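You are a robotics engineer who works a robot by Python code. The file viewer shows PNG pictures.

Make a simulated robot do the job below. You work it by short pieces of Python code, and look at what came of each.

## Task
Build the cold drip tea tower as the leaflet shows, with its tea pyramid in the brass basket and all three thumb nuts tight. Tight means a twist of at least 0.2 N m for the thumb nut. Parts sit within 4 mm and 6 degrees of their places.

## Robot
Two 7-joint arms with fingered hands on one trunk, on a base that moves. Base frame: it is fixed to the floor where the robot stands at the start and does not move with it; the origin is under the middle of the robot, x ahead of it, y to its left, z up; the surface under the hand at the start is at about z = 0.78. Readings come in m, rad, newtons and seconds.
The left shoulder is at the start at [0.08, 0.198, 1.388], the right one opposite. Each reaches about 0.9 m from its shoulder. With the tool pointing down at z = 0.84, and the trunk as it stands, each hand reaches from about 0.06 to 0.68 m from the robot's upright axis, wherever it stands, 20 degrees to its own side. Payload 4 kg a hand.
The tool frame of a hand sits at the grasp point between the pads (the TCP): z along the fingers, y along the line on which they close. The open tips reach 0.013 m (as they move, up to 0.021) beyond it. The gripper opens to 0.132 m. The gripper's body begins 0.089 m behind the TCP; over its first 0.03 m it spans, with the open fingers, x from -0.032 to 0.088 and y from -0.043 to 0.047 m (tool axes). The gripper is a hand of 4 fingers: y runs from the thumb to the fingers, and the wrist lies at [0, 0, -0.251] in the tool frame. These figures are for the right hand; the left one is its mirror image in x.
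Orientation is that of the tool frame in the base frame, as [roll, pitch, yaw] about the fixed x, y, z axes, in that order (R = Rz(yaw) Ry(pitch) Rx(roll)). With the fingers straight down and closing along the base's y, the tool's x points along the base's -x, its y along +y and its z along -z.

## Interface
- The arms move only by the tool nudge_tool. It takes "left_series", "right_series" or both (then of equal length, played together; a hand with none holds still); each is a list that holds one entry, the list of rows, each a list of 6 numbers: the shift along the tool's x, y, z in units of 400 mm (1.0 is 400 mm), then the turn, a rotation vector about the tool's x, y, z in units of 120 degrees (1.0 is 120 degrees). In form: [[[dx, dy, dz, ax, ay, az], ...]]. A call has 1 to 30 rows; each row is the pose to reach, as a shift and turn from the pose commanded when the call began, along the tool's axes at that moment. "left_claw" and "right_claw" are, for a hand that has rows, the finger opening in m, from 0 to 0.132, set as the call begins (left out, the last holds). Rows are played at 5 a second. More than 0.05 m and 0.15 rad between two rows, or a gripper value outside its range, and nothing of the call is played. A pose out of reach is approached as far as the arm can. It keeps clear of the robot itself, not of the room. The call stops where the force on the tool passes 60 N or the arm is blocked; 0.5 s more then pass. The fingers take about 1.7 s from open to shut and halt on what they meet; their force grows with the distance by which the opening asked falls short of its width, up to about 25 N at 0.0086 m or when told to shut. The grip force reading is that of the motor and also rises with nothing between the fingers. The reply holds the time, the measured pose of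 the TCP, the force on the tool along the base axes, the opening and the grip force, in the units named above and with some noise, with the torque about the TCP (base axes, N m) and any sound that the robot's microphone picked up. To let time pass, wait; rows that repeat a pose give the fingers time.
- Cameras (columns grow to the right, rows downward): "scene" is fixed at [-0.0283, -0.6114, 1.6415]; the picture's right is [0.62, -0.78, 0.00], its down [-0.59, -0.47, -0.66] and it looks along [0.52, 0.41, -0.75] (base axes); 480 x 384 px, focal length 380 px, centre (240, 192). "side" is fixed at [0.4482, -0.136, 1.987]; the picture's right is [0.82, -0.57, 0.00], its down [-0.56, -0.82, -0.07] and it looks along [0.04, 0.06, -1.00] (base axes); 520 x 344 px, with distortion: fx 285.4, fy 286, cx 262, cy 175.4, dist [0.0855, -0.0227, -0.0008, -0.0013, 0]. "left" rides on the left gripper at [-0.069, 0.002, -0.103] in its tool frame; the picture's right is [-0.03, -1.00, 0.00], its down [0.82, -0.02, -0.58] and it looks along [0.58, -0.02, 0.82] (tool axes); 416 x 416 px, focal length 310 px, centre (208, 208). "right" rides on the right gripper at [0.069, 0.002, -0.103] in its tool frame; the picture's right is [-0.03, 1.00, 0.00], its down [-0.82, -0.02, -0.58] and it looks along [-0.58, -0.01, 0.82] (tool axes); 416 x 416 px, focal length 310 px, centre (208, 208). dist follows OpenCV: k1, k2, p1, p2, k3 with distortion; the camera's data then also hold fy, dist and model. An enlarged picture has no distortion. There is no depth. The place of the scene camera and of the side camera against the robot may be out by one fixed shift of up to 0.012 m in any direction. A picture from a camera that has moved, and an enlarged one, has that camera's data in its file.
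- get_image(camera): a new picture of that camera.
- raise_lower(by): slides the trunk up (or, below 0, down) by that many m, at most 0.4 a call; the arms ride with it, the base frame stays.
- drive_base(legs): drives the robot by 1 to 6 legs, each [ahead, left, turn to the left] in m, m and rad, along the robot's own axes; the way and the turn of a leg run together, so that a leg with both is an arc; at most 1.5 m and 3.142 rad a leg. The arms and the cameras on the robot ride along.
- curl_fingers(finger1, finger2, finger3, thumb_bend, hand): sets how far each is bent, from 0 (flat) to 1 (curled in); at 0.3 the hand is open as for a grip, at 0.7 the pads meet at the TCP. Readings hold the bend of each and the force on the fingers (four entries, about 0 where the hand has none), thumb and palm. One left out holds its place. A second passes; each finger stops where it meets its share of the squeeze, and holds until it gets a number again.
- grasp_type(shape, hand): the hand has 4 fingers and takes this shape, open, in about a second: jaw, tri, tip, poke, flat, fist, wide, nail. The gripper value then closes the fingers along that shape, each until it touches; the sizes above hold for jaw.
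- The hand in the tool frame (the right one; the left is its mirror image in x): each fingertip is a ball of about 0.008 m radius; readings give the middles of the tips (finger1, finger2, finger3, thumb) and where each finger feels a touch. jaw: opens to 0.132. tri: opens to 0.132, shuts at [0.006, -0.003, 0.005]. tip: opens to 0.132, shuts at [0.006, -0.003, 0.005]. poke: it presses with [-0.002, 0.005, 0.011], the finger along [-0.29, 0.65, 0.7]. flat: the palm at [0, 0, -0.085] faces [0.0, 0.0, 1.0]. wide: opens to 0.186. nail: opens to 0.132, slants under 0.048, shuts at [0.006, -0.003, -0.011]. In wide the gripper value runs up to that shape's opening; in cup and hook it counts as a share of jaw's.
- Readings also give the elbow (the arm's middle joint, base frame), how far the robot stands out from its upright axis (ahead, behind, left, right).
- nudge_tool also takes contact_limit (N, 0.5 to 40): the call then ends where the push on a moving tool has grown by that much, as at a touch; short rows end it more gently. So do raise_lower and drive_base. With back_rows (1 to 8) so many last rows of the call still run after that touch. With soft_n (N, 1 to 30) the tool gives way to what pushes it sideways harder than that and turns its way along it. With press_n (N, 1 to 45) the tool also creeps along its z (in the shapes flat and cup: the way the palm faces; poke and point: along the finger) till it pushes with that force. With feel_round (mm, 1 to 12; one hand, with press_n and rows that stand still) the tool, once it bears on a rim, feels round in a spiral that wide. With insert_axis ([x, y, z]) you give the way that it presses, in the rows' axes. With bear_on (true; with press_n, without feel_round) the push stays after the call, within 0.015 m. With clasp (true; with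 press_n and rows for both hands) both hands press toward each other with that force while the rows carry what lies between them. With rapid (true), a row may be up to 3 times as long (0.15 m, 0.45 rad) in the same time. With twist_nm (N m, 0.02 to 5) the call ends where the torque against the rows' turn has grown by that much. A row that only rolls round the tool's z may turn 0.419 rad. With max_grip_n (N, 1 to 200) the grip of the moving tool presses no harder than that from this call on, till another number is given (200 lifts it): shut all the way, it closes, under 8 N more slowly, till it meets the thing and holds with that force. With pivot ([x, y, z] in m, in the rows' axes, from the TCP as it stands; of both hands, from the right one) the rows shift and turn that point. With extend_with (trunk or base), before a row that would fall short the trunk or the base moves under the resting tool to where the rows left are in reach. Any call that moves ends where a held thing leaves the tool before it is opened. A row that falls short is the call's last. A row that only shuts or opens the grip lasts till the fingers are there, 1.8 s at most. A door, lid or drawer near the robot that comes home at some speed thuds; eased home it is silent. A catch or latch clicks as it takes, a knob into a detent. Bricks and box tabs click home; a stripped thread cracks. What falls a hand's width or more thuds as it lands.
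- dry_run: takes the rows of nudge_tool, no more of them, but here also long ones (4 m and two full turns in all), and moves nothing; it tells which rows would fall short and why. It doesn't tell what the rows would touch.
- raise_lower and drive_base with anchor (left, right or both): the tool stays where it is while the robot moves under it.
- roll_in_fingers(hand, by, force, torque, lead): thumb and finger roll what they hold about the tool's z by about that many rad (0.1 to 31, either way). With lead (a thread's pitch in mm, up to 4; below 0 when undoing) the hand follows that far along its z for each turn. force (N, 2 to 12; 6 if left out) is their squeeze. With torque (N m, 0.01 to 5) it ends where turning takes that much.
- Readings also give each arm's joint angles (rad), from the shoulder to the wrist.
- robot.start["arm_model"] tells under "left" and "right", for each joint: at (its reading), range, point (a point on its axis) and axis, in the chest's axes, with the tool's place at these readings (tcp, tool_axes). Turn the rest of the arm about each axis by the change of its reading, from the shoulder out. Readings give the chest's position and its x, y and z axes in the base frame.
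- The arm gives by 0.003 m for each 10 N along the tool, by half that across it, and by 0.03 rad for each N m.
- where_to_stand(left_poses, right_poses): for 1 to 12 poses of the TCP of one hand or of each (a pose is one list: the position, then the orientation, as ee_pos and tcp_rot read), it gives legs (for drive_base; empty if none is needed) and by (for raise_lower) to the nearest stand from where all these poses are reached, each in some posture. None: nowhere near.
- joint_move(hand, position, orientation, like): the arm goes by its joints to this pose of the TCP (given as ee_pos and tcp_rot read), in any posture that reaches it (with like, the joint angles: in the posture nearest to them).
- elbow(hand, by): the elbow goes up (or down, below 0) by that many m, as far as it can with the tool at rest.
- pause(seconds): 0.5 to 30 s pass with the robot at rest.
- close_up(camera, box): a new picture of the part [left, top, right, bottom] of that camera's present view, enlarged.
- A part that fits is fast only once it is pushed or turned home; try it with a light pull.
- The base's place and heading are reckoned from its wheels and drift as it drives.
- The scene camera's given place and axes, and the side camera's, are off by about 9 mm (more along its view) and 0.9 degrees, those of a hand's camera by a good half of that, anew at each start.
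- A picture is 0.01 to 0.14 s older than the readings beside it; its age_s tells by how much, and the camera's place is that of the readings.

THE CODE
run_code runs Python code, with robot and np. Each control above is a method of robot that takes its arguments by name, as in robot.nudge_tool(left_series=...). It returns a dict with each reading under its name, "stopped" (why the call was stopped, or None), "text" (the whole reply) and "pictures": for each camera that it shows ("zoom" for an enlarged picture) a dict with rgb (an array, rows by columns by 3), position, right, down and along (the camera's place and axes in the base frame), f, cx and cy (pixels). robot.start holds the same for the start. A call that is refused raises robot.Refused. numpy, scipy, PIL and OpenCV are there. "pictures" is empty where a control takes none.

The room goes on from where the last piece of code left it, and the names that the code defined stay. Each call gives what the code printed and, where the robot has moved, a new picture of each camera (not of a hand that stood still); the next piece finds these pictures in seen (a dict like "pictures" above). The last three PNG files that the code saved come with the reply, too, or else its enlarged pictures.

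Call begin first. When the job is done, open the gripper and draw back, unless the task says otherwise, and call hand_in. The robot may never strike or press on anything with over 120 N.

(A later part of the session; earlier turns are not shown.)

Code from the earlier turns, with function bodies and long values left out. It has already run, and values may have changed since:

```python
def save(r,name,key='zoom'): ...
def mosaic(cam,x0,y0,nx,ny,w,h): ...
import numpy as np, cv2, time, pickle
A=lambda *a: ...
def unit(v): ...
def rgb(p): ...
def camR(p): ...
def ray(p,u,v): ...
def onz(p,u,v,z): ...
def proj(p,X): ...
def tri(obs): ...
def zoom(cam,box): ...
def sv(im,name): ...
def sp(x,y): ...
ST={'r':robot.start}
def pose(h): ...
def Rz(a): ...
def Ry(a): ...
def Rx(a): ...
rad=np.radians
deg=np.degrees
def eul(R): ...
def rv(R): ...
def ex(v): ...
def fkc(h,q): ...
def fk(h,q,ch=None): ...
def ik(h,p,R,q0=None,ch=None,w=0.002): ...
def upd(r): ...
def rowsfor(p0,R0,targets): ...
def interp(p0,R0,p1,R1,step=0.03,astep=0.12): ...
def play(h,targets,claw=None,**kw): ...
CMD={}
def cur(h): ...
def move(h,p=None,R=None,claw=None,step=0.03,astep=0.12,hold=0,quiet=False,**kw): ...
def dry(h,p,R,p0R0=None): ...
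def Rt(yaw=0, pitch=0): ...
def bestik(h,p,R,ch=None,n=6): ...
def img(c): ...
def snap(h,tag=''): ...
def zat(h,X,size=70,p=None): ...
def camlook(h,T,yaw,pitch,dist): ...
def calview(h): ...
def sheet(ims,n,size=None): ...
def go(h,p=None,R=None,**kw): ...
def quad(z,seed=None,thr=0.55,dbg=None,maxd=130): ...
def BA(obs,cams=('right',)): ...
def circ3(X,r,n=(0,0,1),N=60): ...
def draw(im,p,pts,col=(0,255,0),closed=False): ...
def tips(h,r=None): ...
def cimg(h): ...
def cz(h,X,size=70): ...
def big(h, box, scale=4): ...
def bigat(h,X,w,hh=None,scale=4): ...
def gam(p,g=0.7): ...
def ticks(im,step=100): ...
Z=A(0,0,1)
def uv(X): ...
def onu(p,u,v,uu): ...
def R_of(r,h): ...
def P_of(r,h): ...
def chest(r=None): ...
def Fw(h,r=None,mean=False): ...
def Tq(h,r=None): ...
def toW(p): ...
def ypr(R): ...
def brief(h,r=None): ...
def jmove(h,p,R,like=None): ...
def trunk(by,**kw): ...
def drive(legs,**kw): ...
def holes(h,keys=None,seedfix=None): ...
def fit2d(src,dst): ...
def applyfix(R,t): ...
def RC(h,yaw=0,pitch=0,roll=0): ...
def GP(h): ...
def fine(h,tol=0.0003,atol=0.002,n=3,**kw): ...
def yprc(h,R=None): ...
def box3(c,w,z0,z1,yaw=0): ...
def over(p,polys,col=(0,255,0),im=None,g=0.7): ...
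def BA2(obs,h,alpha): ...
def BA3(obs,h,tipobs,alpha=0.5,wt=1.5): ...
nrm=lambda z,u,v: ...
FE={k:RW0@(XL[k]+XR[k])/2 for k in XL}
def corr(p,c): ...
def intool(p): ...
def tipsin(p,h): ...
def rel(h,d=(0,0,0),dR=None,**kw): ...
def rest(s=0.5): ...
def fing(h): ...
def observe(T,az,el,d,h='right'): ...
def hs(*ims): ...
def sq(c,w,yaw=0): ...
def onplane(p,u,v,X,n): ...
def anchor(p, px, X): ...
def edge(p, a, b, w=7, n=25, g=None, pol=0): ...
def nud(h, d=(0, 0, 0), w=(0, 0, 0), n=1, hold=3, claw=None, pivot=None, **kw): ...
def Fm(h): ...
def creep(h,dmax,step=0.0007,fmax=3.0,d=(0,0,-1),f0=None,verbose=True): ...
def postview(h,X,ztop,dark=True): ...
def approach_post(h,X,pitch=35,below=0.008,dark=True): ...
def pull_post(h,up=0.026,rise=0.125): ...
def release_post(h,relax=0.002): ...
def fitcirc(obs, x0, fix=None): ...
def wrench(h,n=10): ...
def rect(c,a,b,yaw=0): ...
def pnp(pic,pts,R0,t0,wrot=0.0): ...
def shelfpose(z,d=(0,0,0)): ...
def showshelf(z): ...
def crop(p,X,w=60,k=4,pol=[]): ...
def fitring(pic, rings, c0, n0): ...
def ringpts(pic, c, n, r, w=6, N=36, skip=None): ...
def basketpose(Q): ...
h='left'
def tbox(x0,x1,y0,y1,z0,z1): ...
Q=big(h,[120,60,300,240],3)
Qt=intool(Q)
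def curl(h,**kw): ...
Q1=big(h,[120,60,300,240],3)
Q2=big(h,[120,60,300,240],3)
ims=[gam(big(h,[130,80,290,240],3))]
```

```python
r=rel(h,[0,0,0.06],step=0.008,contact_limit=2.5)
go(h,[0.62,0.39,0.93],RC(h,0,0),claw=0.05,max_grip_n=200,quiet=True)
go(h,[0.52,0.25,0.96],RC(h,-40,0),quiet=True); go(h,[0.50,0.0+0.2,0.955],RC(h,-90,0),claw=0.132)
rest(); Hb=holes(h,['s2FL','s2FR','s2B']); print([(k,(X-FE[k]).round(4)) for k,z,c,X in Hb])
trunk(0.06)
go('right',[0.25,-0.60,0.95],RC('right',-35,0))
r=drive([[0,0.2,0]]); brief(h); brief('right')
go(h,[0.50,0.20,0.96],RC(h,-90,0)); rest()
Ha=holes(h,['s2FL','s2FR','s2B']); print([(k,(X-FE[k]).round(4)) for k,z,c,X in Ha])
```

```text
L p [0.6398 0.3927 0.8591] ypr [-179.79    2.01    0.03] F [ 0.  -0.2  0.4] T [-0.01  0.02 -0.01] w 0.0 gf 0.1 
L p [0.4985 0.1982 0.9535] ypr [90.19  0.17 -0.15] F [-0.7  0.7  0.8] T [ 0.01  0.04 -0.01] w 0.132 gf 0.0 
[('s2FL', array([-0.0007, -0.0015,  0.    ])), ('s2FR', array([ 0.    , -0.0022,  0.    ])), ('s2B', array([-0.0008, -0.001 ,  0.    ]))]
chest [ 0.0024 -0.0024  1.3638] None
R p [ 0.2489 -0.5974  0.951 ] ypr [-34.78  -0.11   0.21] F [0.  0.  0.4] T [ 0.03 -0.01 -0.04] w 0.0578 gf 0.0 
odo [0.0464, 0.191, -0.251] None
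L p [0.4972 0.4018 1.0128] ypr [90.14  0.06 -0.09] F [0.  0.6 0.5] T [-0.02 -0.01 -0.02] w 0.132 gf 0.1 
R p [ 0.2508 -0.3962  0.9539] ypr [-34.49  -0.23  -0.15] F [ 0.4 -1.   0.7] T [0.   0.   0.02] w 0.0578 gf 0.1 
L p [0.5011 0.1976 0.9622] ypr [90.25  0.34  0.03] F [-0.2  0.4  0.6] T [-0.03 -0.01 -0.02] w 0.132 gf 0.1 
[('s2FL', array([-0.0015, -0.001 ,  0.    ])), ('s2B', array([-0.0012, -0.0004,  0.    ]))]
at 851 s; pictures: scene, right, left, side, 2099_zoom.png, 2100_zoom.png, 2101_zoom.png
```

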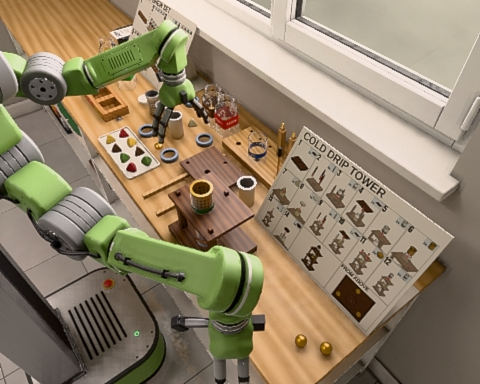

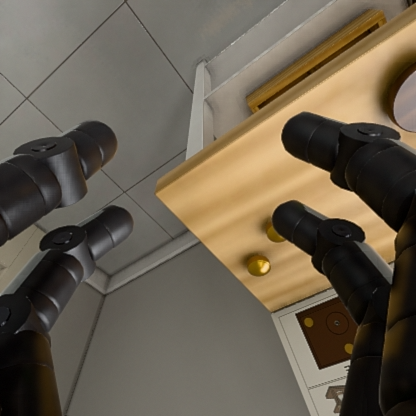

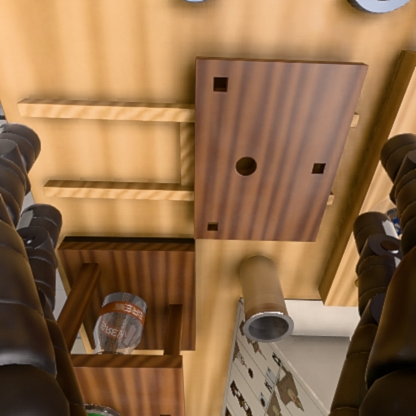

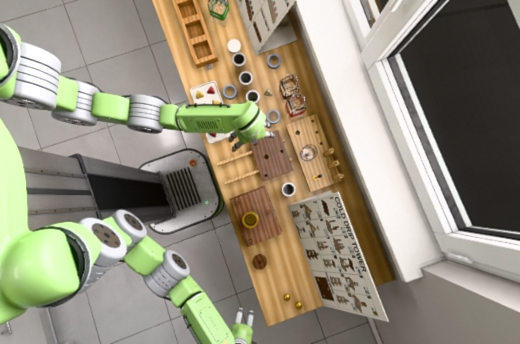

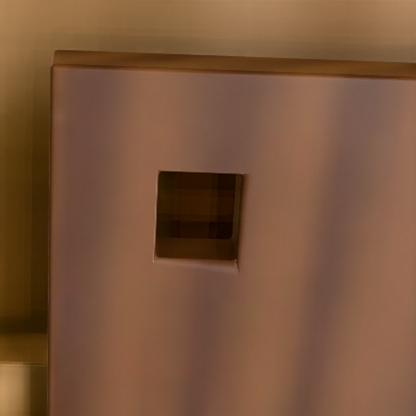

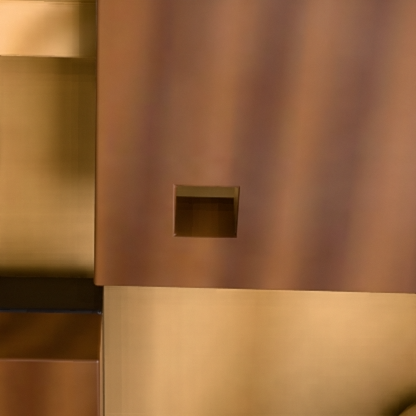

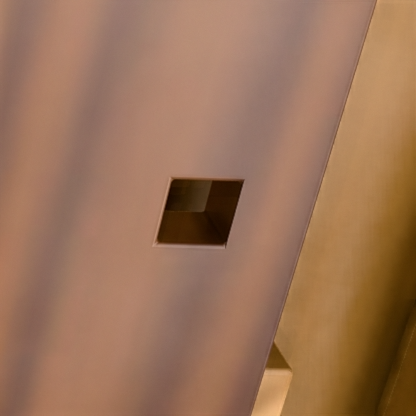

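```python
import glob
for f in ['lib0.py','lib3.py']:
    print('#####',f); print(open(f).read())
import inspect
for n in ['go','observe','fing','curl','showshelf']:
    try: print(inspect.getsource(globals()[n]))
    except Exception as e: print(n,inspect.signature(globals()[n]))
sv(hs(gam(cimg('scene')),gam(cimg('left'))),'a.png'); sv(gam(cimg('side')),'b.png')
brief('left');brief('right')
```

```text
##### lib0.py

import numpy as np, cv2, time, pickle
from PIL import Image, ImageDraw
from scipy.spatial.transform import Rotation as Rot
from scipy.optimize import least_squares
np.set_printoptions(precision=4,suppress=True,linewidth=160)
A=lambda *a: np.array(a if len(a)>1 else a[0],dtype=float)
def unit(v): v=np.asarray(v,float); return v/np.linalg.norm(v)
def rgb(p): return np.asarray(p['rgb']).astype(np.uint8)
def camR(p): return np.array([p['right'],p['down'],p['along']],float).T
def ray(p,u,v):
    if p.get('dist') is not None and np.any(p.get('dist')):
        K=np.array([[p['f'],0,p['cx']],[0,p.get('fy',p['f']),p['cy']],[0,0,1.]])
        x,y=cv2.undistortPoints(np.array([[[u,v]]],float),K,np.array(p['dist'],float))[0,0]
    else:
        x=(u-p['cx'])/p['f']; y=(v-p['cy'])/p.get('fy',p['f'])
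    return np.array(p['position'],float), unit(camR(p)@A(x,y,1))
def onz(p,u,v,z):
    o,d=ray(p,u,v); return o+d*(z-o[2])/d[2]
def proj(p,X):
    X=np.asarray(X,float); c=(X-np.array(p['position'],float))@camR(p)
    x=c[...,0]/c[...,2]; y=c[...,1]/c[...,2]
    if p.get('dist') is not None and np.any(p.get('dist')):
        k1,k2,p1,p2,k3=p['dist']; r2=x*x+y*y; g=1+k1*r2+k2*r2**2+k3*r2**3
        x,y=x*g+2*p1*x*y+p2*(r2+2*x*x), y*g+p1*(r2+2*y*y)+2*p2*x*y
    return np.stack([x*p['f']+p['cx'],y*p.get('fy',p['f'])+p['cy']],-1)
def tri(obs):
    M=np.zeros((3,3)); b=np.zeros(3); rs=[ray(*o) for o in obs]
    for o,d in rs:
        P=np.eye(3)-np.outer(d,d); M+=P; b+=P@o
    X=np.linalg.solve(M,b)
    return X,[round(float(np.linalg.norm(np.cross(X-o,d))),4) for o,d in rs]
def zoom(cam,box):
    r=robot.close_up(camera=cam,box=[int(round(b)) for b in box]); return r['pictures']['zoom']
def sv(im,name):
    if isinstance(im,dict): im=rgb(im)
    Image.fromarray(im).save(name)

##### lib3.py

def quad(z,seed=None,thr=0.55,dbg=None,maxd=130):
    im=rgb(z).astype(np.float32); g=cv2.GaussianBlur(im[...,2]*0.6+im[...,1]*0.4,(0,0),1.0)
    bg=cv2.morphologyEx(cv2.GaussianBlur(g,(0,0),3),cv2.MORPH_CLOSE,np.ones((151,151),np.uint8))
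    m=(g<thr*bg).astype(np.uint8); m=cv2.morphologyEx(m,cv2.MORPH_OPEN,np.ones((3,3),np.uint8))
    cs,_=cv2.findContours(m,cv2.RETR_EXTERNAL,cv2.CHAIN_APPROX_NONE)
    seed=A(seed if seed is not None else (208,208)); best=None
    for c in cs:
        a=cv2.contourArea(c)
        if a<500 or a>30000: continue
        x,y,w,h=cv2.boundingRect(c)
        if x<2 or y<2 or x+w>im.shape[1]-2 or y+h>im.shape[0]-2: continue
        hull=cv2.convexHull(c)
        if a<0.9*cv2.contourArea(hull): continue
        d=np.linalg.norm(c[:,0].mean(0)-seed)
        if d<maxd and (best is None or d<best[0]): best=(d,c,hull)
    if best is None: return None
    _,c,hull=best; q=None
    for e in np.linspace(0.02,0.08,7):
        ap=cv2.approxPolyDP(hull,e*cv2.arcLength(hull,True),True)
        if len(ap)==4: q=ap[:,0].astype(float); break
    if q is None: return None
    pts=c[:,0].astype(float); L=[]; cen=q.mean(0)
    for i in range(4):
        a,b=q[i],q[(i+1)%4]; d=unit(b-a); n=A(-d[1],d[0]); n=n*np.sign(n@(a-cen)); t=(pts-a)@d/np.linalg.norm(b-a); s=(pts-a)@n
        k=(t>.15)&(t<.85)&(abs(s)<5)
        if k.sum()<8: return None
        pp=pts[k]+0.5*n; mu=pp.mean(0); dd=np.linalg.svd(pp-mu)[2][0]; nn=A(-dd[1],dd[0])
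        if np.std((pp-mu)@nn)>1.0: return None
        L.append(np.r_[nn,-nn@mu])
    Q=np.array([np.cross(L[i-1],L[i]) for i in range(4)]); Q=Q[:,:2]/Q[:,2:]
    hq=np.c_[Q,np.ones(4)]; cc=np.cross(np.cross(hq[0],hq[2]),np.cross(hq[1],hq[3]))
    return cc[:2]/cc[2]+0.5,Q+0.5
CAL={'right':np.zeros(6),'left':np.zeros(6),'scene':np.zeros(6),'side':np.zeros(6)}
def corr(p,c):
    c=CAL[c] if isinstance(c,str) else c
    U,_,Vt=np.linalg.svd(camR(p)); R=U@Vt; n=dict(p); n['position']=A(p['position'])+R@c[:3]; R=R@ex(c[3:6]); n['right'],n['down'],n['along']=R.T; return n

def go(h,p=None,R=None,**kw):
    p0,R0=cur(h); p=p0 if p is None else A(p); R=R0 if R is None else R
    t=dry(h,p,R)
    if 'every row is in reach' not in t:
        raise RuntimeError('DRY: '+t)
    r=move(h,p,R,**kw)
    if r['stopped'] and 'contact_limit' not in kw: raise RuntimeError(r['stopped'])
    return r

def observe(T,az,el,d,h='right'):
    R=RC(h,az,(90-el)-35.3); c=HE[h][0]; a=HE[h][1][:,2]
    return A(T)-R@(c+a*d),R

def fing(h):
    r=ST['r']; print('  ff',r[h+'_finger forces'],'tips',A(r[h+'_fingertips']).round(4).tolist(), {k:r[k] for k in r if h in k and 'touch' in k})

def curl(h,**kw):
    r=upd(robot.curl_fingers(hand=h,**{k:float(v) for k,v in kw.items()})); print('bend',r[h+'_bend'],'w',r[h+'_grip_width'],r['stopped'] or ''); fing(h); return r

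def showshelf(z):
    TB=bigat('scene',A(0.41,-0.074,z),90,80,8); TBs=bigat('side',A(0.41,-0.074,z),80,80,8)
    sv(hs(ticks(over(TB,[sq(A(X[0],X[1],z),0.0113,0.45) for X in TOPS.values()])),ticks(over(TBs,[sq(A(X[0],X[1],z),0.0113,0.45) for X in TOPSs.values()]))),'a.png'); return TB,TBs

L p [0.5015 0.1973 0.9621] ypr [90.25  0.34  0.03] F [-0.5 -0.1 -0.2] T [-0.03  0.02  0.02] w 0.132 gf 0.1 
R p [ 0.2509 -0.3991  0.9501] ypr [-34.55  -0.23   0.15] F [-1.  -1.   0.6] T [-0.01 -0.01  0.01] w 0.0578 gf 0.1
at 851 s; pictures: a.png, b.png
```

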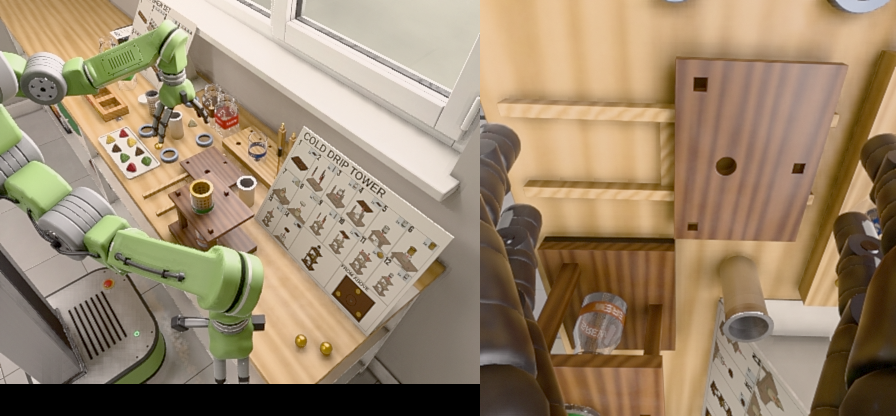

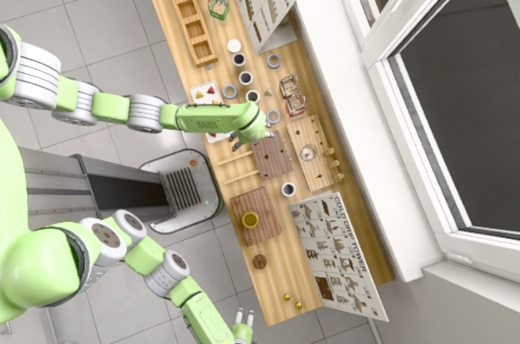

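```python
PYR=A(0.640,0.393,0.795)
S1=bigat('side',A(0.62,0.45,0.80),130,130,6); S2=bigat('scene',A(0.62,0.42,0.80),90,80,7)
def grid(p,us,vs,z=0.782):
    im=gam(p,0.8).copy()
    for u in us:
        for v in vs:
            q=proj(p,A(u,v,z)); 
            if 0<q[0]<im.shape[1] and 0<q[1]<im.shape[0]:
                cv2.circle(im,tuple(q.astype(int)),2,(0,255,0),-1); cv2.putText(im,'%.2f,%.2f'%(u,v),(int(q[0])+3,int(q[1])),0,0.33,(0,0,255),1)
    return im
sv(grid(S1,np.arange(0.45,0.85,0.05),np.arange(0.2,0.75,0.1)),'a.png'); sv(gam(S2,0.8),'b.png')
```

```text
at 851 s; pictures: a.png, b.png
```

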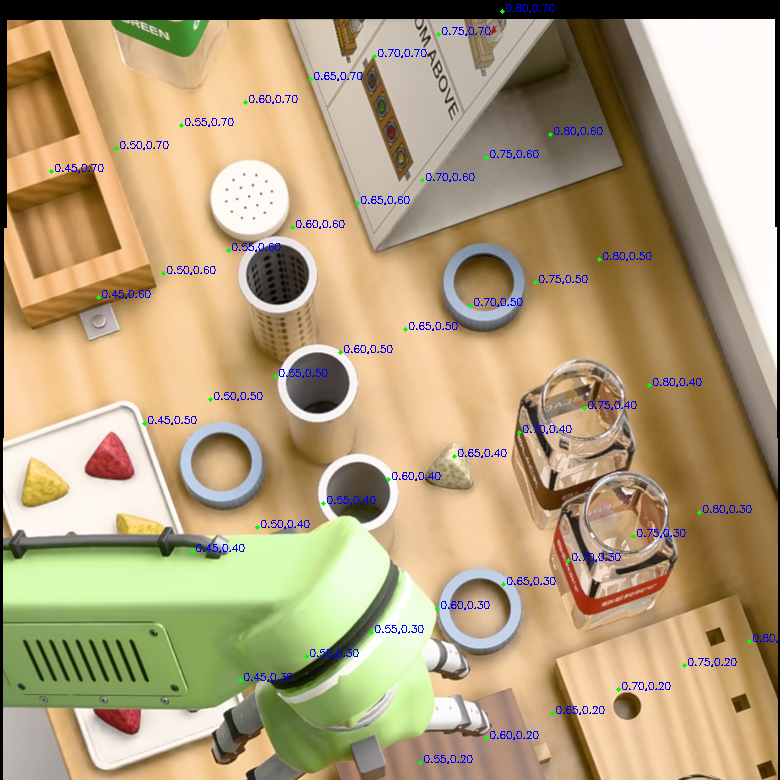

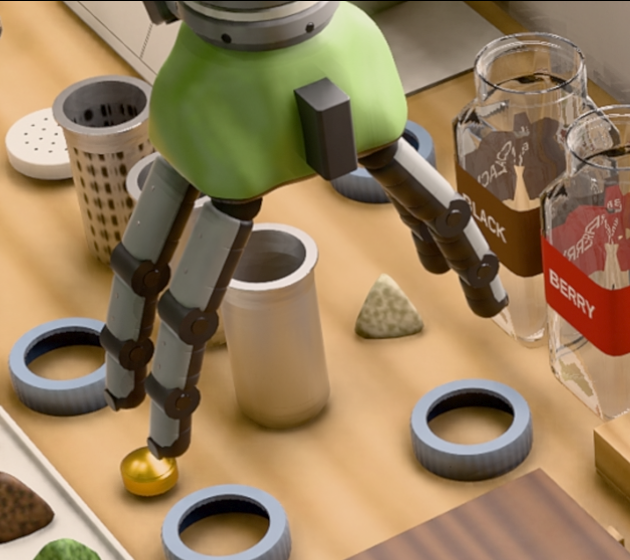

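```python
r=upd(robot.grasp_type(shape='nail',hand='left')); fing('left'); print(r['left_bend'])
ims=[]
for c in (0.044,0.030,0.018):
    r=move('left',claw=c,hold=3,quiet=True); print(c,r['left_grip_width']); fing('left')
    ims.append(gam(cimg('left'),0.6))
sv(hs(*ims),'a.png')
S2=bigat('scene',pose('left')[0]+0.04*Z,90,80,7); sv(gam(S2,0.7),'b.png')
```

```text
ff [0.2, 0.0, 0.1, 0.0, 0.0, 0.0] tips [[-0.0175, 0.0745, 0.0062], [0.0183, 0.0741, 0.0058], [0.0178, -0.0755, 0.0058], [-0.0197, -0.0734, 0.005]] {'left_touch': [[-0.0147, 0.001, 0.0072], [0.0149, 0.0038, 0.0092], None, [-0.0148, -0.0006, 0.006]]}
[0.3, 0.29, 0.29, 0.3]
0.044 0.0424
  ff [0.1, 0.0, 0.0, 0.0, 0.1, 0.0] tips [[-0.0172, 0.0309, -0.0105], [0.0175, 0.0304, -0.0104], [0.0175, -0.0302, -0.0109], [-0.0189, -0.0301, -0.0117]] {'left_touch': [[-0.0147, 0.001, 0.0072], [0.0149, 0.0038, 0.0092], None, [-0.0148, -0.0006, 0.006]]}
0.03 0.0286
  ff [0.0, 0.1, 0.0, 0.0, 0.1, 0.0] tips [[-0.0182, 0.0227, -0.0106], [0.0182, 0.0231, -0.0104], [0.018, -0.0221, -0.01], [-0.0192, -0.0227, -0.0108]] {'left_touch': [[-0.0147, 0.001, 0.0072], [0.0149, 0.0038, 0.0092], None, [-0.0148, -0.0006, 0.006]]}
0.018 0.0174
  ff [0.0, 0.0, 0.0, 0.0, 0.0, 0.0] tips [[-0.0179, 0.0167, -0.0118], [0.0183, 0.016, -0.0112], [0.0181, -0.0173, -0.0117], [-0.0192, -0.0165, -0.0101]] {'left_touch': [[-0.0147, 0.001, 0.0072], [0.0149, 0.0038, 0.0092], None, [-0.0148, -0.0006, 0.006]]}
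at 858 s; pictures: scene, left, side, a.png, b.png
```

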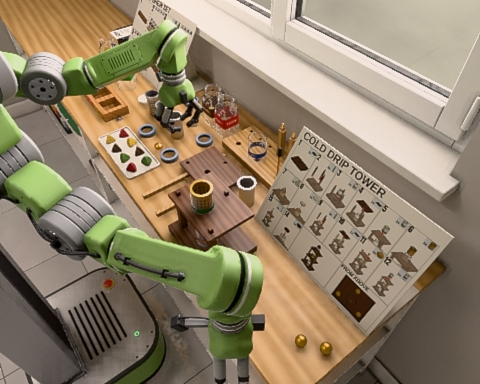

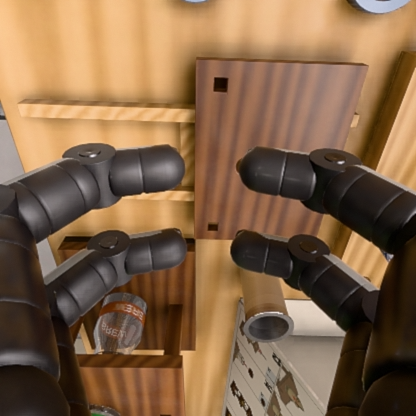

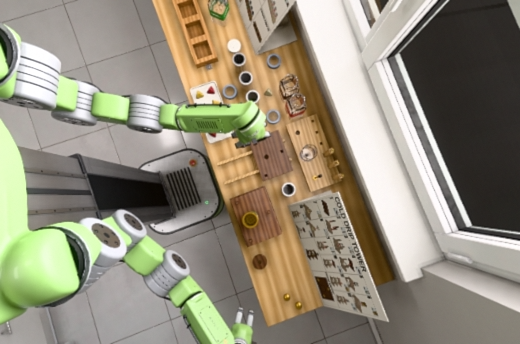

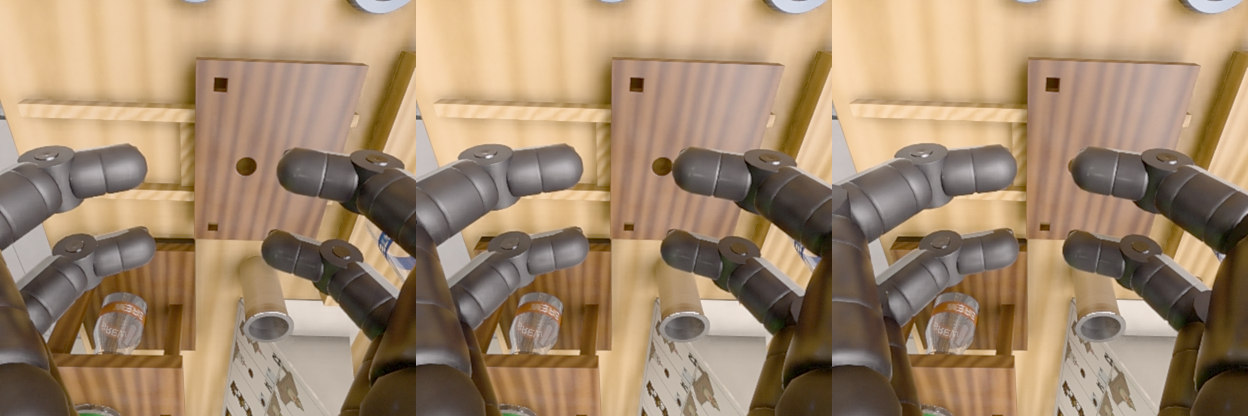

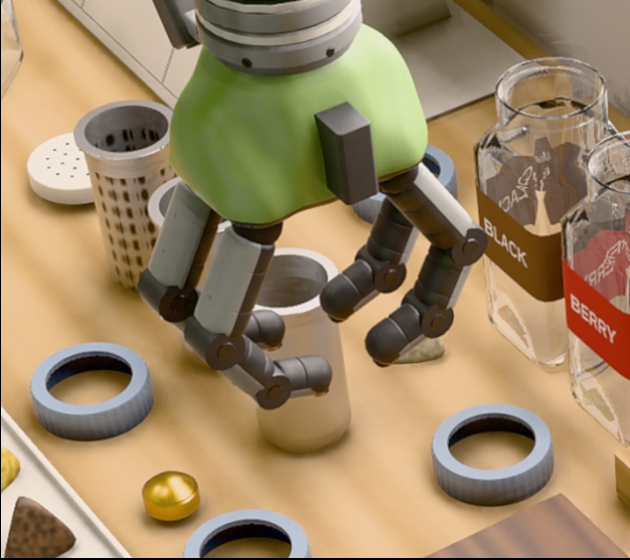

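```python
r=upd(robot.grasp_type(shape='jaw',hand='left')); CMD.clear()
go('left',A(0.56,0.30,0.975),RC('left',-45,0),claw=0.05,quiet=True)
go('left',A(0.640,0.393,0.96),RC('left',0,0))
rest(0.5)
P1=bigat('left',A(0.66,0.44,0.79),260,260,3)
sv(grid(P1,np.arange(0.6,0.8,0.025),np.arange(0.325,0.56,0.05)),'a.png')
```

```text
L p [0.6394 0.3903 0.959 ] ypr [179.69  -0.06   0.38] F [ 0.7  0.8 -0.5] T [0.   0.03 0.01] w 0.0487 gf 0.0
at 864 s; pictures: scene, left, side, a.png
```

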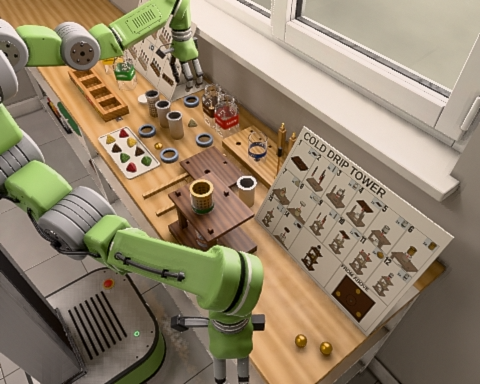

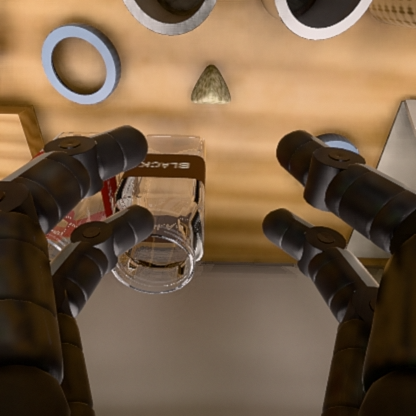

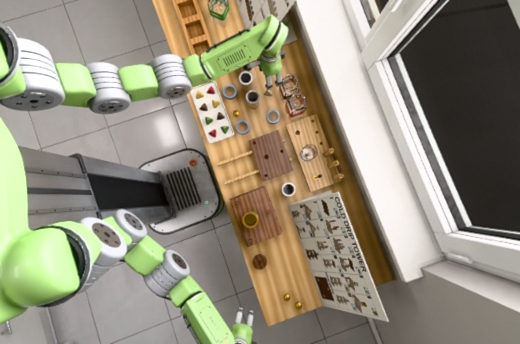

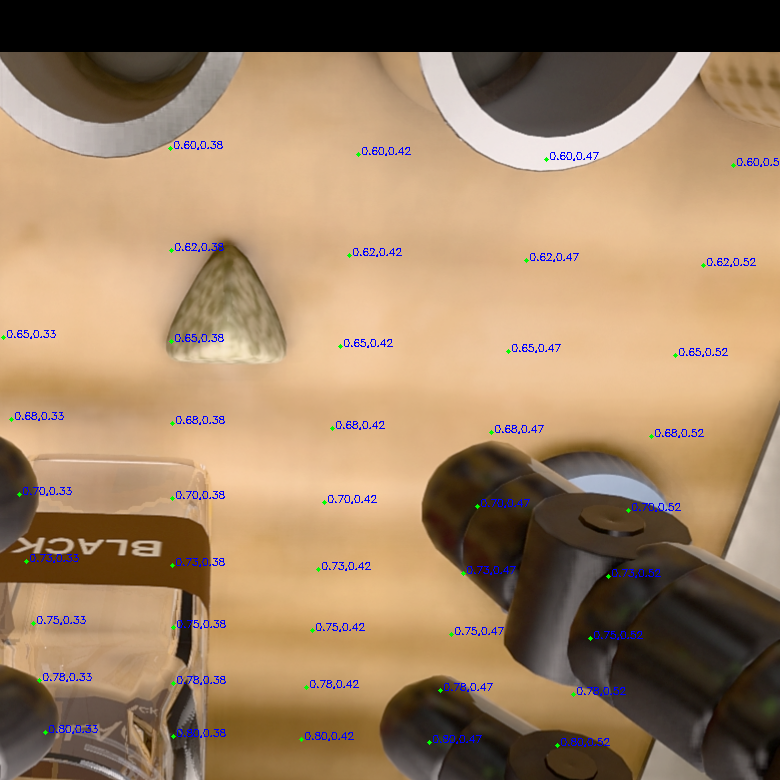

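```python
go('left',A(0.640,0.3925,0.86),RC('left',0,0),step=0.02,quiet=True)
r=go('left',A(0.640,0.3925,0.803),RC('left',0,0),step=0.01,contact_limit=3)
rest(0.5); fing('left')
P1=bigat('left',A(0.64,0.392,0.79),220,180,4)
print(P1['pt'])
sv(ticks(gam(P1,0.7)),'a.png')
```

```text
L p [0.6403 0.3915 0.8002] ypr [179.69   0.06   0.38] F [-0.3  0.4 -1.2] T [ 0.   -0.01 -0.02] w 0.0487 gf 0.0 
  ff [0.1, 0.1, 0.0, 0.0, 0.0, 0.0] tips [[-0.0182, 0.0324, 0.006], [0.0185, 0.0315, 0.0062], [0.0179, -0.032, 0.0065], [-0.0189, -0.0329, 0.005]] {'left_touch': [[-0.0147, 0.001, 0.0072], [0.0149, 0.0038, 0.0092], None, [-0.0148, -0.0006, 0.006]]}
[0.6394 0.3894 0.7997]
at 869 s; pictures: scene, left, side, a.png
```

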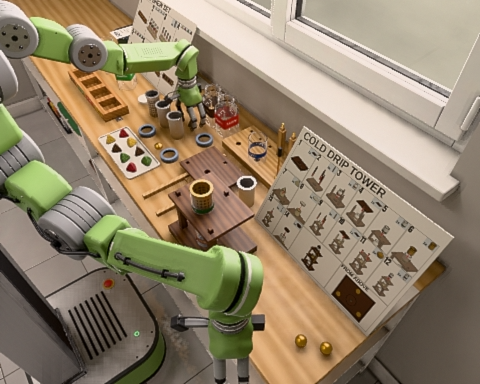

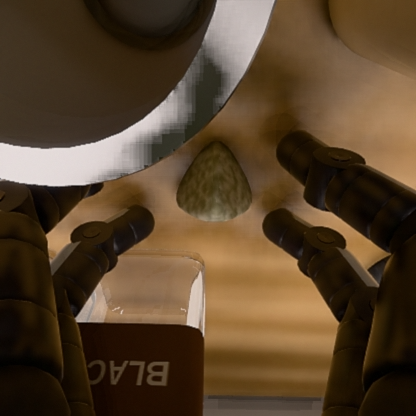

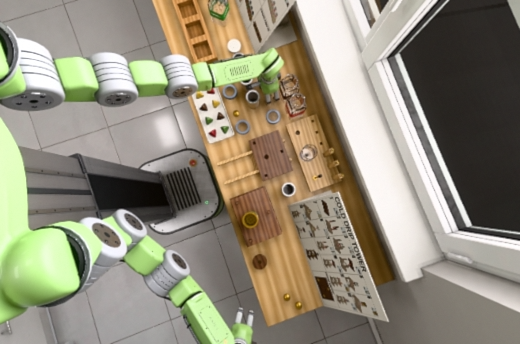

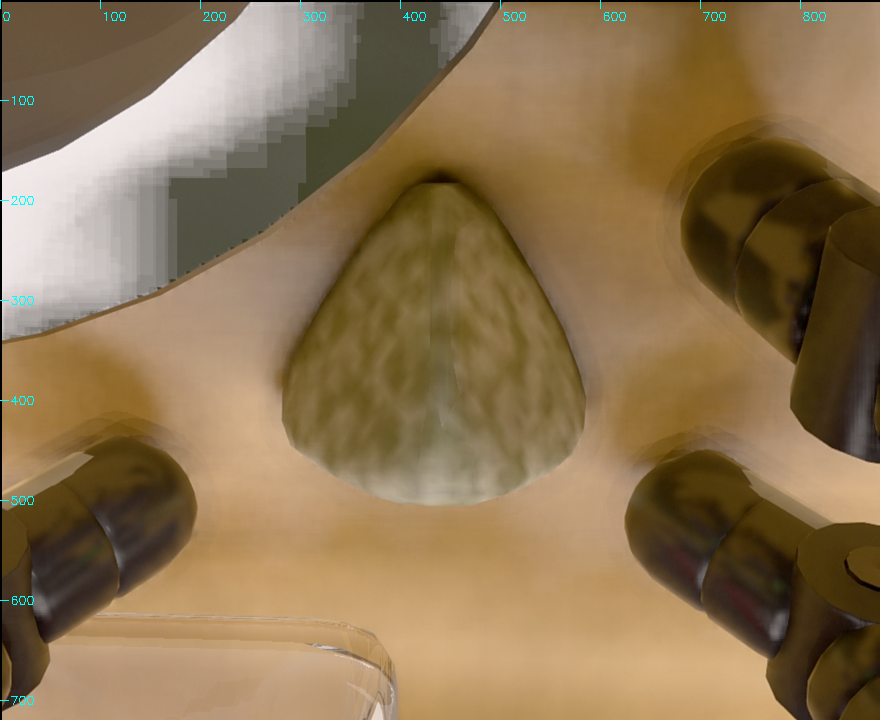

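```python
f0=wrench('left',3)[0]; print(f0)
s,F=creep('left',0.006,0.001,1.0,f0=f0); brief('left')
nud('left',[0,0,0.0018])
r=move('left',claw=0.010,hold=8,max_grip_n=2); fing('left')
ims=[gam(cimg('left'),0.6)]
r=rel('left',[0.002,0.035,0],step=0.005,contact_limit=3); ims.append(gam(cimg('left'),0.6))
if not r['stopped']:
    r=rel('left',[0.002,0.037,0],step=0.005,contact_limit=3); ims.append(gam(cimg('left'),0.6))
fing('left')
sv(hs(*ims),'a.png')
```

```text
[-0.2229 -0.0431 -0.0833]
creep [(1.0, [0.0, 0.3, 0.0]), (2.0, [0.2, -0.3, 0.3]), (3.0, [0.3, 0.1, -0.0]), (4.0, [0.5, 0.1, 0.3]), (5.0, [0.4, -0.0, -0.5]), (6.0, [-0.2, -0.1, 1.9])] 
L p [0.6398 0.3907 0.7949] ypr [179.69  -0.06   0.38] F [-0.4  0.5  2.2] T [0.   0.   0.02] w 0.049 gf 0.1 
L p [0.6404 0.3914 0.7965] ypr [179.69   0.06   0.38] F [ 0.6 -1.1  0.3] T [-0.04  0.02 -0.01] w 0.0078 gf 0.0 
  ff [0.0, 0.1, 0.0, 0.1, 0.0, 0.0] tips [[-0.0177, 0.0132, 0.0049], [0.0173, 0.0131, 0.0071], [0.0188, -0.0129, 0.0049], [-0.0192, -0.0133, 0.0061]] {'left_touch': [[-0.0192, 0.033, 0.0153], [0.0174, 0.0326, 0.0147], [0.0181, -0.0316, 0.0146], None]}
L p [0.6413 0.4266 0.7965] ypr [179.69   0.06   0.38] F [-0.5  0.5 -0.3] T [-0.01 -0.03  0.01] w 0.0078 gf 0.2 
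L p [0.6415 0.4649 0.7971] ypr [179.69  -0.06   0.38] F [1.  0.2 0.8] T [-0.01  0.01 -0.02] w 0.0078 gf 0.1 
  ff [0.0, 0.0, 0.0, 0.1, 0.0, 0.0] tips [[-0.0177, 0.0132, 0.0049], [0.0173, 0.0131, 0.0071], [0.0188, -0.0129, 0.0049], [-0.0192, -0.0133, 0.0061]] {'left_touch': [[-0.0192, 0.033, 0.0153], [0.0174, 0.0326, 0.0147], [0.0181, -0.0316, 0.0146], None]}
at 884 s; pictures: scene, left, side, a.png
```

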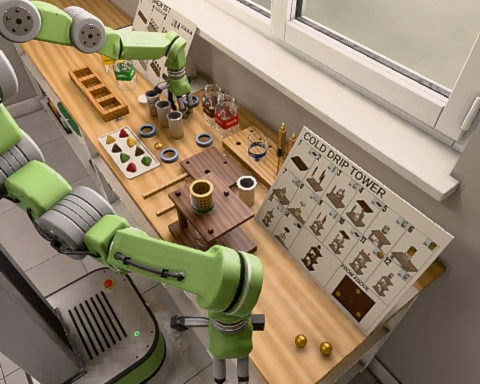

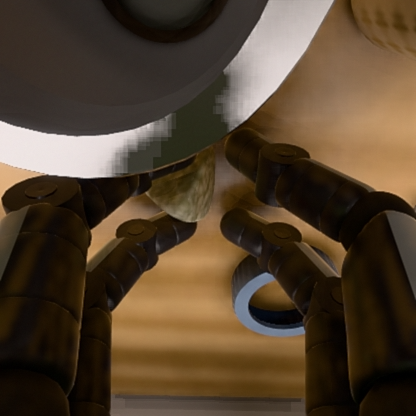

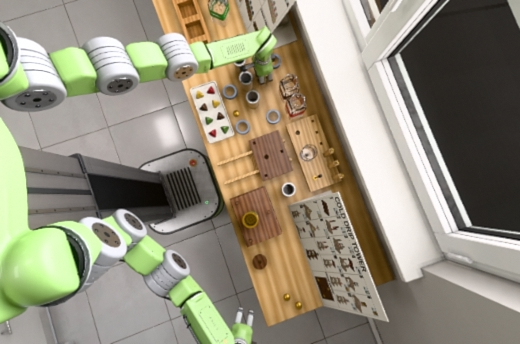

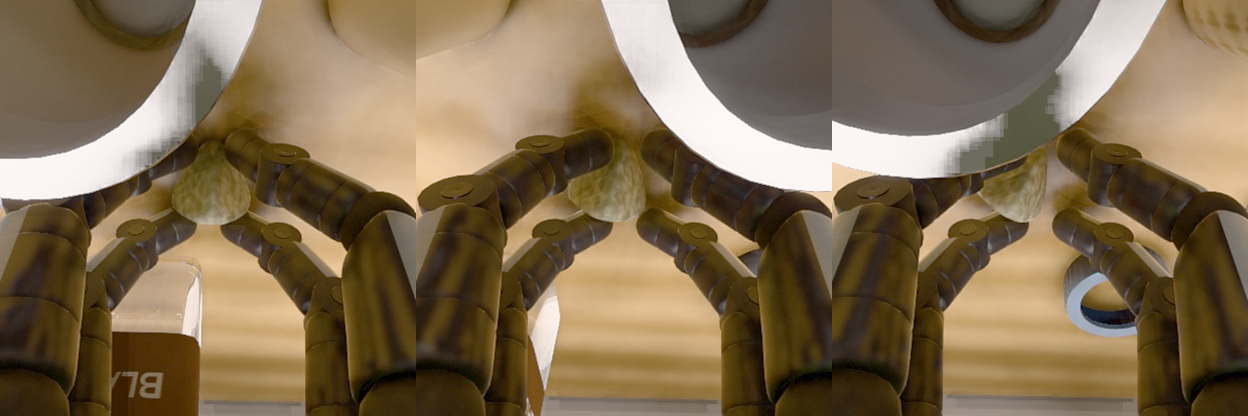

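```python
r=rel('left',[0,-0.008,0],step=0.004,quiet=True)
move('left',claw=0.05,hold=3,quiet=True)
go('left',cur('left')[0]+A(0,0,0.035),step=0.012,quiet=True)
go('left',cur('left')[0]+A(0.025,0,0.0),step=0.012)
rest(0.5)
P1=bigat('left',A(0.642,0.455,0.79),150,150,5)
print(P1['pt'])
sv(ticks(gam(P1,0.6)),'a.png')
```

```text
Traceback (most recent call last):
  File "code107", line 4, in <module>
    go('left',cur('left')[0]+A(0.025,0,0.0),step=0.012)
    ~~^^^^^^^^^^^^^^^^^^^^^^^^^^^^^^^^^^^^^^^^^^^^^^^^^
  File "code13", line 6, in go
    raise RuntimeError('DRY: '+t)
RuntimeError: DRY: left hand would fall short: row 1 (row 1: the arm is stretched; short by 0.007 m and 0.0 rad; the last pose is in reach with the trunk moved by -0.05 m; with extend_with the robot looks for a place from which the rows are in reach)
left fingertips at the last pose, as now bent (base frame): [[0.735, 0.249, 0.826], [0.77, 0.24, 0.825], [0.787, 0.304, 0.826], [0.751, 0.313, 0.825]]
at 888 s; pictures: scene, left, side
```

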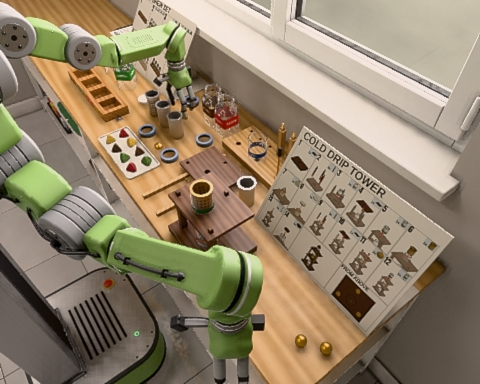

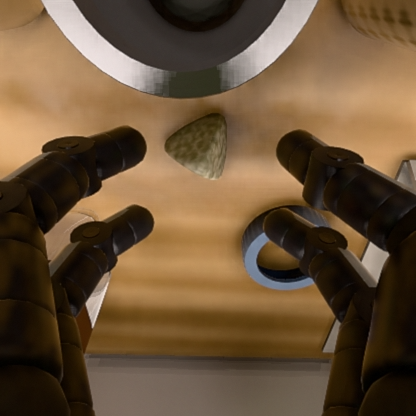

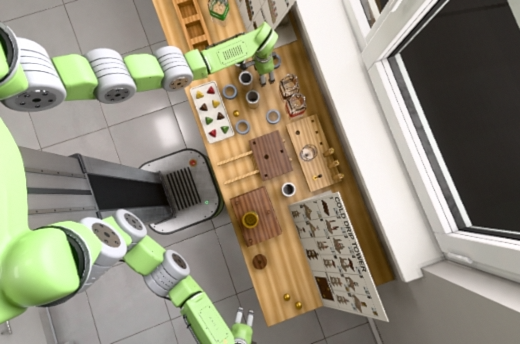

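```python
print(chest()[0])
go('left',cur('left')[0]+A(0,0,0.09),step=0.025)
trunk(-0.08); brief('left'); brief('right')
go('left',A(0.662,0.452,0.835),RC('left',0,0),step=0.012)
rest(0.5)
P1=bigat('left',A(0.642,0.452,0.79),150,150,5)
print(P1['pt'])
sv(ticks(gam(P1,0.6)),'a.png')
```

```text
[0.0033 0.1962 1.3633]
L p [0.6443 0.4562 0.9217] ypr [179.69  -0.06   0.38] F [-0.4 -0.5 -0.4] T [ 0.   -0.02 -0.03] w 0.0479 gf 0.0 
chest [0.0027 0.1974 1.2874] None
L p [0.644  0.4561 0.8419] ypr [179.69  -0.06   0.38] F [-0.   0.2  0.9] T [ 0.02  0.   -0.04] w 0.0479 gf 0.0 
R p [ 0.2513 -0.3974  0.8721] ypr [-34.55  -0.11   0.03] F [1.3 0.  0.8] T [0.03 0.01 0.  ] w 0.0578 gf 0.1 
L p [0.6624 0.4516 0.8334] ypr [179.98   0.23   0.03] F [-0.7 -0.3  0.2] T [ 0.02  0.   -0.04] w 0.0479 gf 0.0 
[0.6625 0.452  0.8345]
at 892 s; pictures: scene, right, left, side, a.png
```

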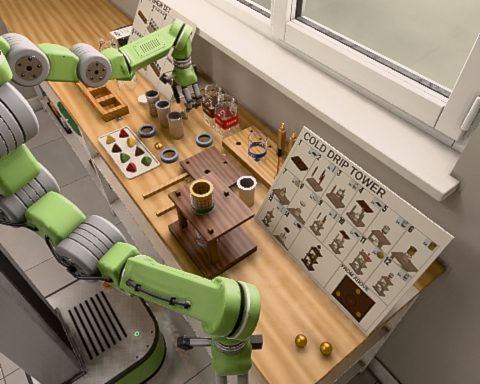

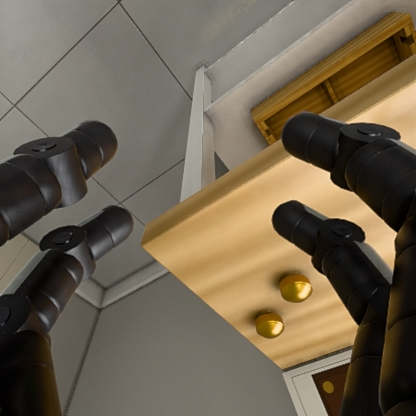

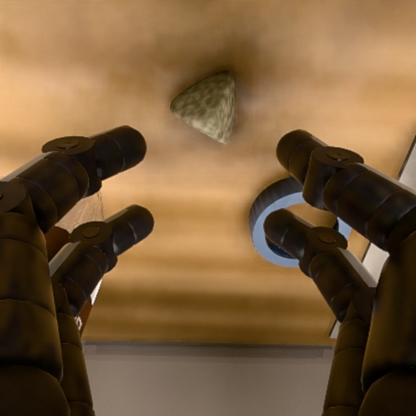

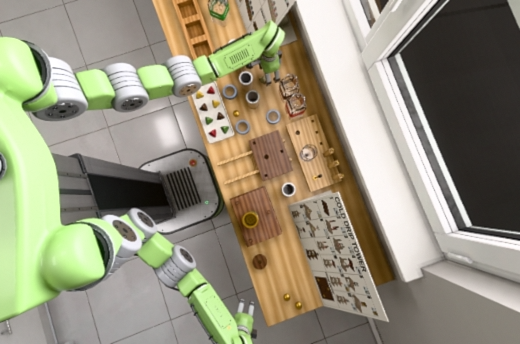

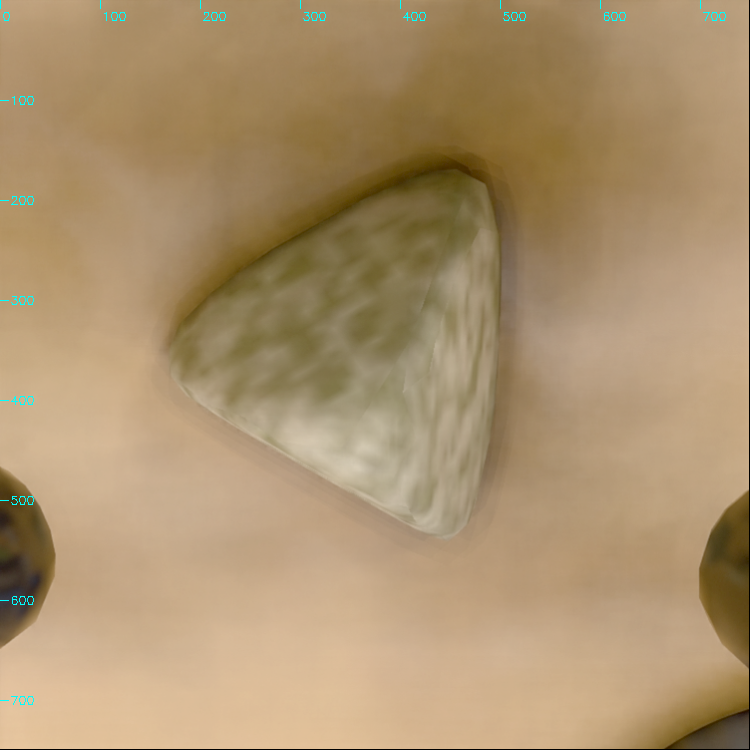

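```python
C=[onz(P1,*q,0.785) for q in [(168,362),(478,175),(452,536)]]
print(np.array(C)); mid=(C[1]+C[2])/2; ax=unit(mid-C[0]); print('axis yaw',deg(np.arctan2(ax[1],ax[0]))-90,'len',np.linalg.norm(mid-C[0]), 'base edge dir',deg(np.arctan2(*(C[2]-C[1])[1::-1])))
yaw=0.5*(deg(np.arctan2(ax[1],ax[0]))-90+deg(np.arctan2(*(C[2]-C[1])[1::-1])))
Gt=C[0]+ax*0.0172; print(yaw,Gt)
R=RC('left',yaw,0); p=Gt-R@GP('left'); p[2]=0.8015
go('left',p+0.02*Z,R,claw=0.046,step=0.01,quiet=True)
r=go('left',p,R,step=0.005,contact_limit=3)
rest(0.5)
P2=bigat('left',Gt,200,150,4)
im=over(P2,[circ3(T_,0.008,T_-P2['position']) for T_ in tipsin(P2,'left')],g=0.6)
T=tipsin(P2,'left'); a=T[0].copy(); b=T[3].copy(); a[2]=b[2]=0.785; draw(im,P2,np.array([a,b]),(255,0,0))
print(P2['pt'],T)
sv(ticks(im),'a.png')
```

```text
[[0.6429 0.4314 0.785 ]
 [0.6246 0.461  0.785 ]
 [0.6605 0.4609 0.785 ]]
axis yaw 0.7083667731206873 len 0.029558512871782225 base edge dir -0.2322525090038585
0.2380571320584144 [0.6427 0.4486 0.785 ]
L p [0.6609 0.4488 0.8003] ypr [179.98   0.34   0.03] F [-0.3 -0.3 -0.7] T [0.02 0.01 0.  ] w 0.0444 gf 0.1 
[0.6608 0.4482 0.8021] [[0.6428 0.4171 0.7972]
 [0.6795 0.4176 0.7962]
 [0.6785 0.4795 0.797 ]
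 [0.6421 0.4788 0.7965]]
at 894 s; pictures: scene, left, side, a.png
```

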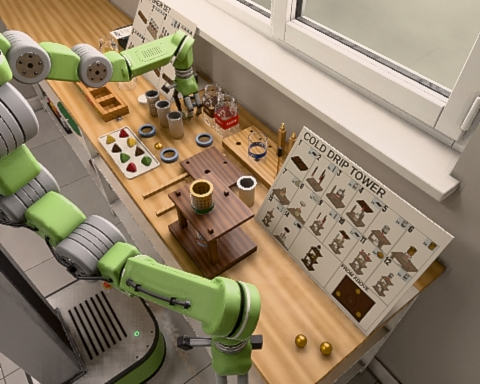

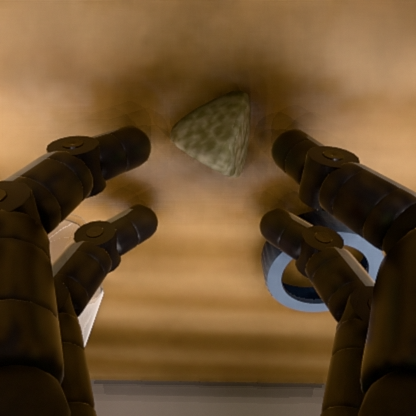

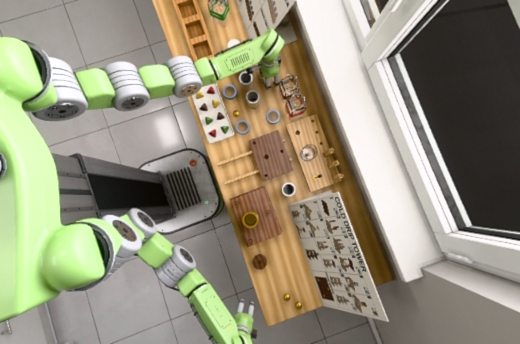

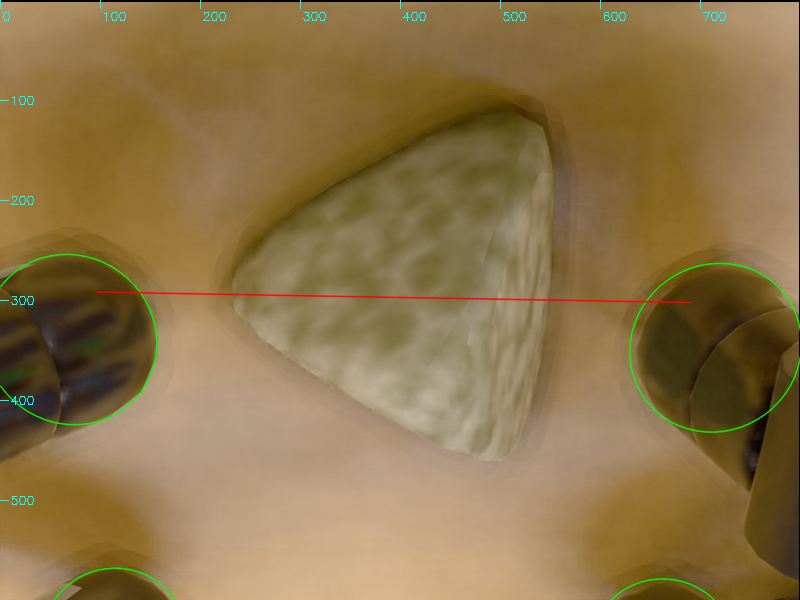

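```python
pv=cur('left')[0]+cur('left')[1]@GP('left')
nud('left',[0,0,0],w=[0,-rad(2),0],pivot=pv,claw=0.034); print(yprc('left'))
f0=wrench('left',3)[0]
s,F=creep('left',0.009,0.001,1.0,f0=f0); brief('left')
nud('left',[0,0,0.0003])
ims=[gam(bigat('left',Gt,160,120,3),0.6)]
r=move('left',claw=0.0,hold=10,max_grip_n=4); fing('left'); print(Fm('left'))
ims.append(gam(bigat('left',Gt,160,120,3),0.6))
sv(hs(*ims),'a.png')
```

```text
[0.49 1.95 0.32]
creep [(1.0, [0.1, 0.0, -0.4]), (2.0, [0.4, 0.4, -0.3]), (3.0, [-0.0, 0.2, -0.2]), (4.0, [0.0, 0.3, -0.2]), (5.0, [0.4, 0.1, -0.0]), (6.0, [0.3, 0.5, 0.0]), (7.0, [-0.2, 0.3, 1.3])] 
L p [0.6627 0.4492 0.7947] ypr [-179.45   -1.89   -0.26] F [-1.4  0.9  1.1] T [-0.06  0.06 -0.04] w 0.0333 gf 0.1 
L p [0.6624 0.4497 0.7954] ypr [-179.57   -1.95   -0.38] F [-0.2 -0.   3.5] T [-0.03  0.08  0.  ] w 0.0 gf 1.9 
  ff [2.8, 0.0, 0.0, 0.0, 1.5, 0.1] tips [[-0.0186, 0.0106, 0.0058], [0.0177, 0.0069, 0.006], [0.0181, -0.0068, 0.0074], [-0.019, -0.0083, 0.0066]] {'left_touch': [[-0.0227, 0.0077, 0.0125], None, None, [-0.0233, -0.0079, 0.012]]}
[-0.1408 -0.5003  2.35  ]
at 908 s; pictures: scene, left, side, a.png
```

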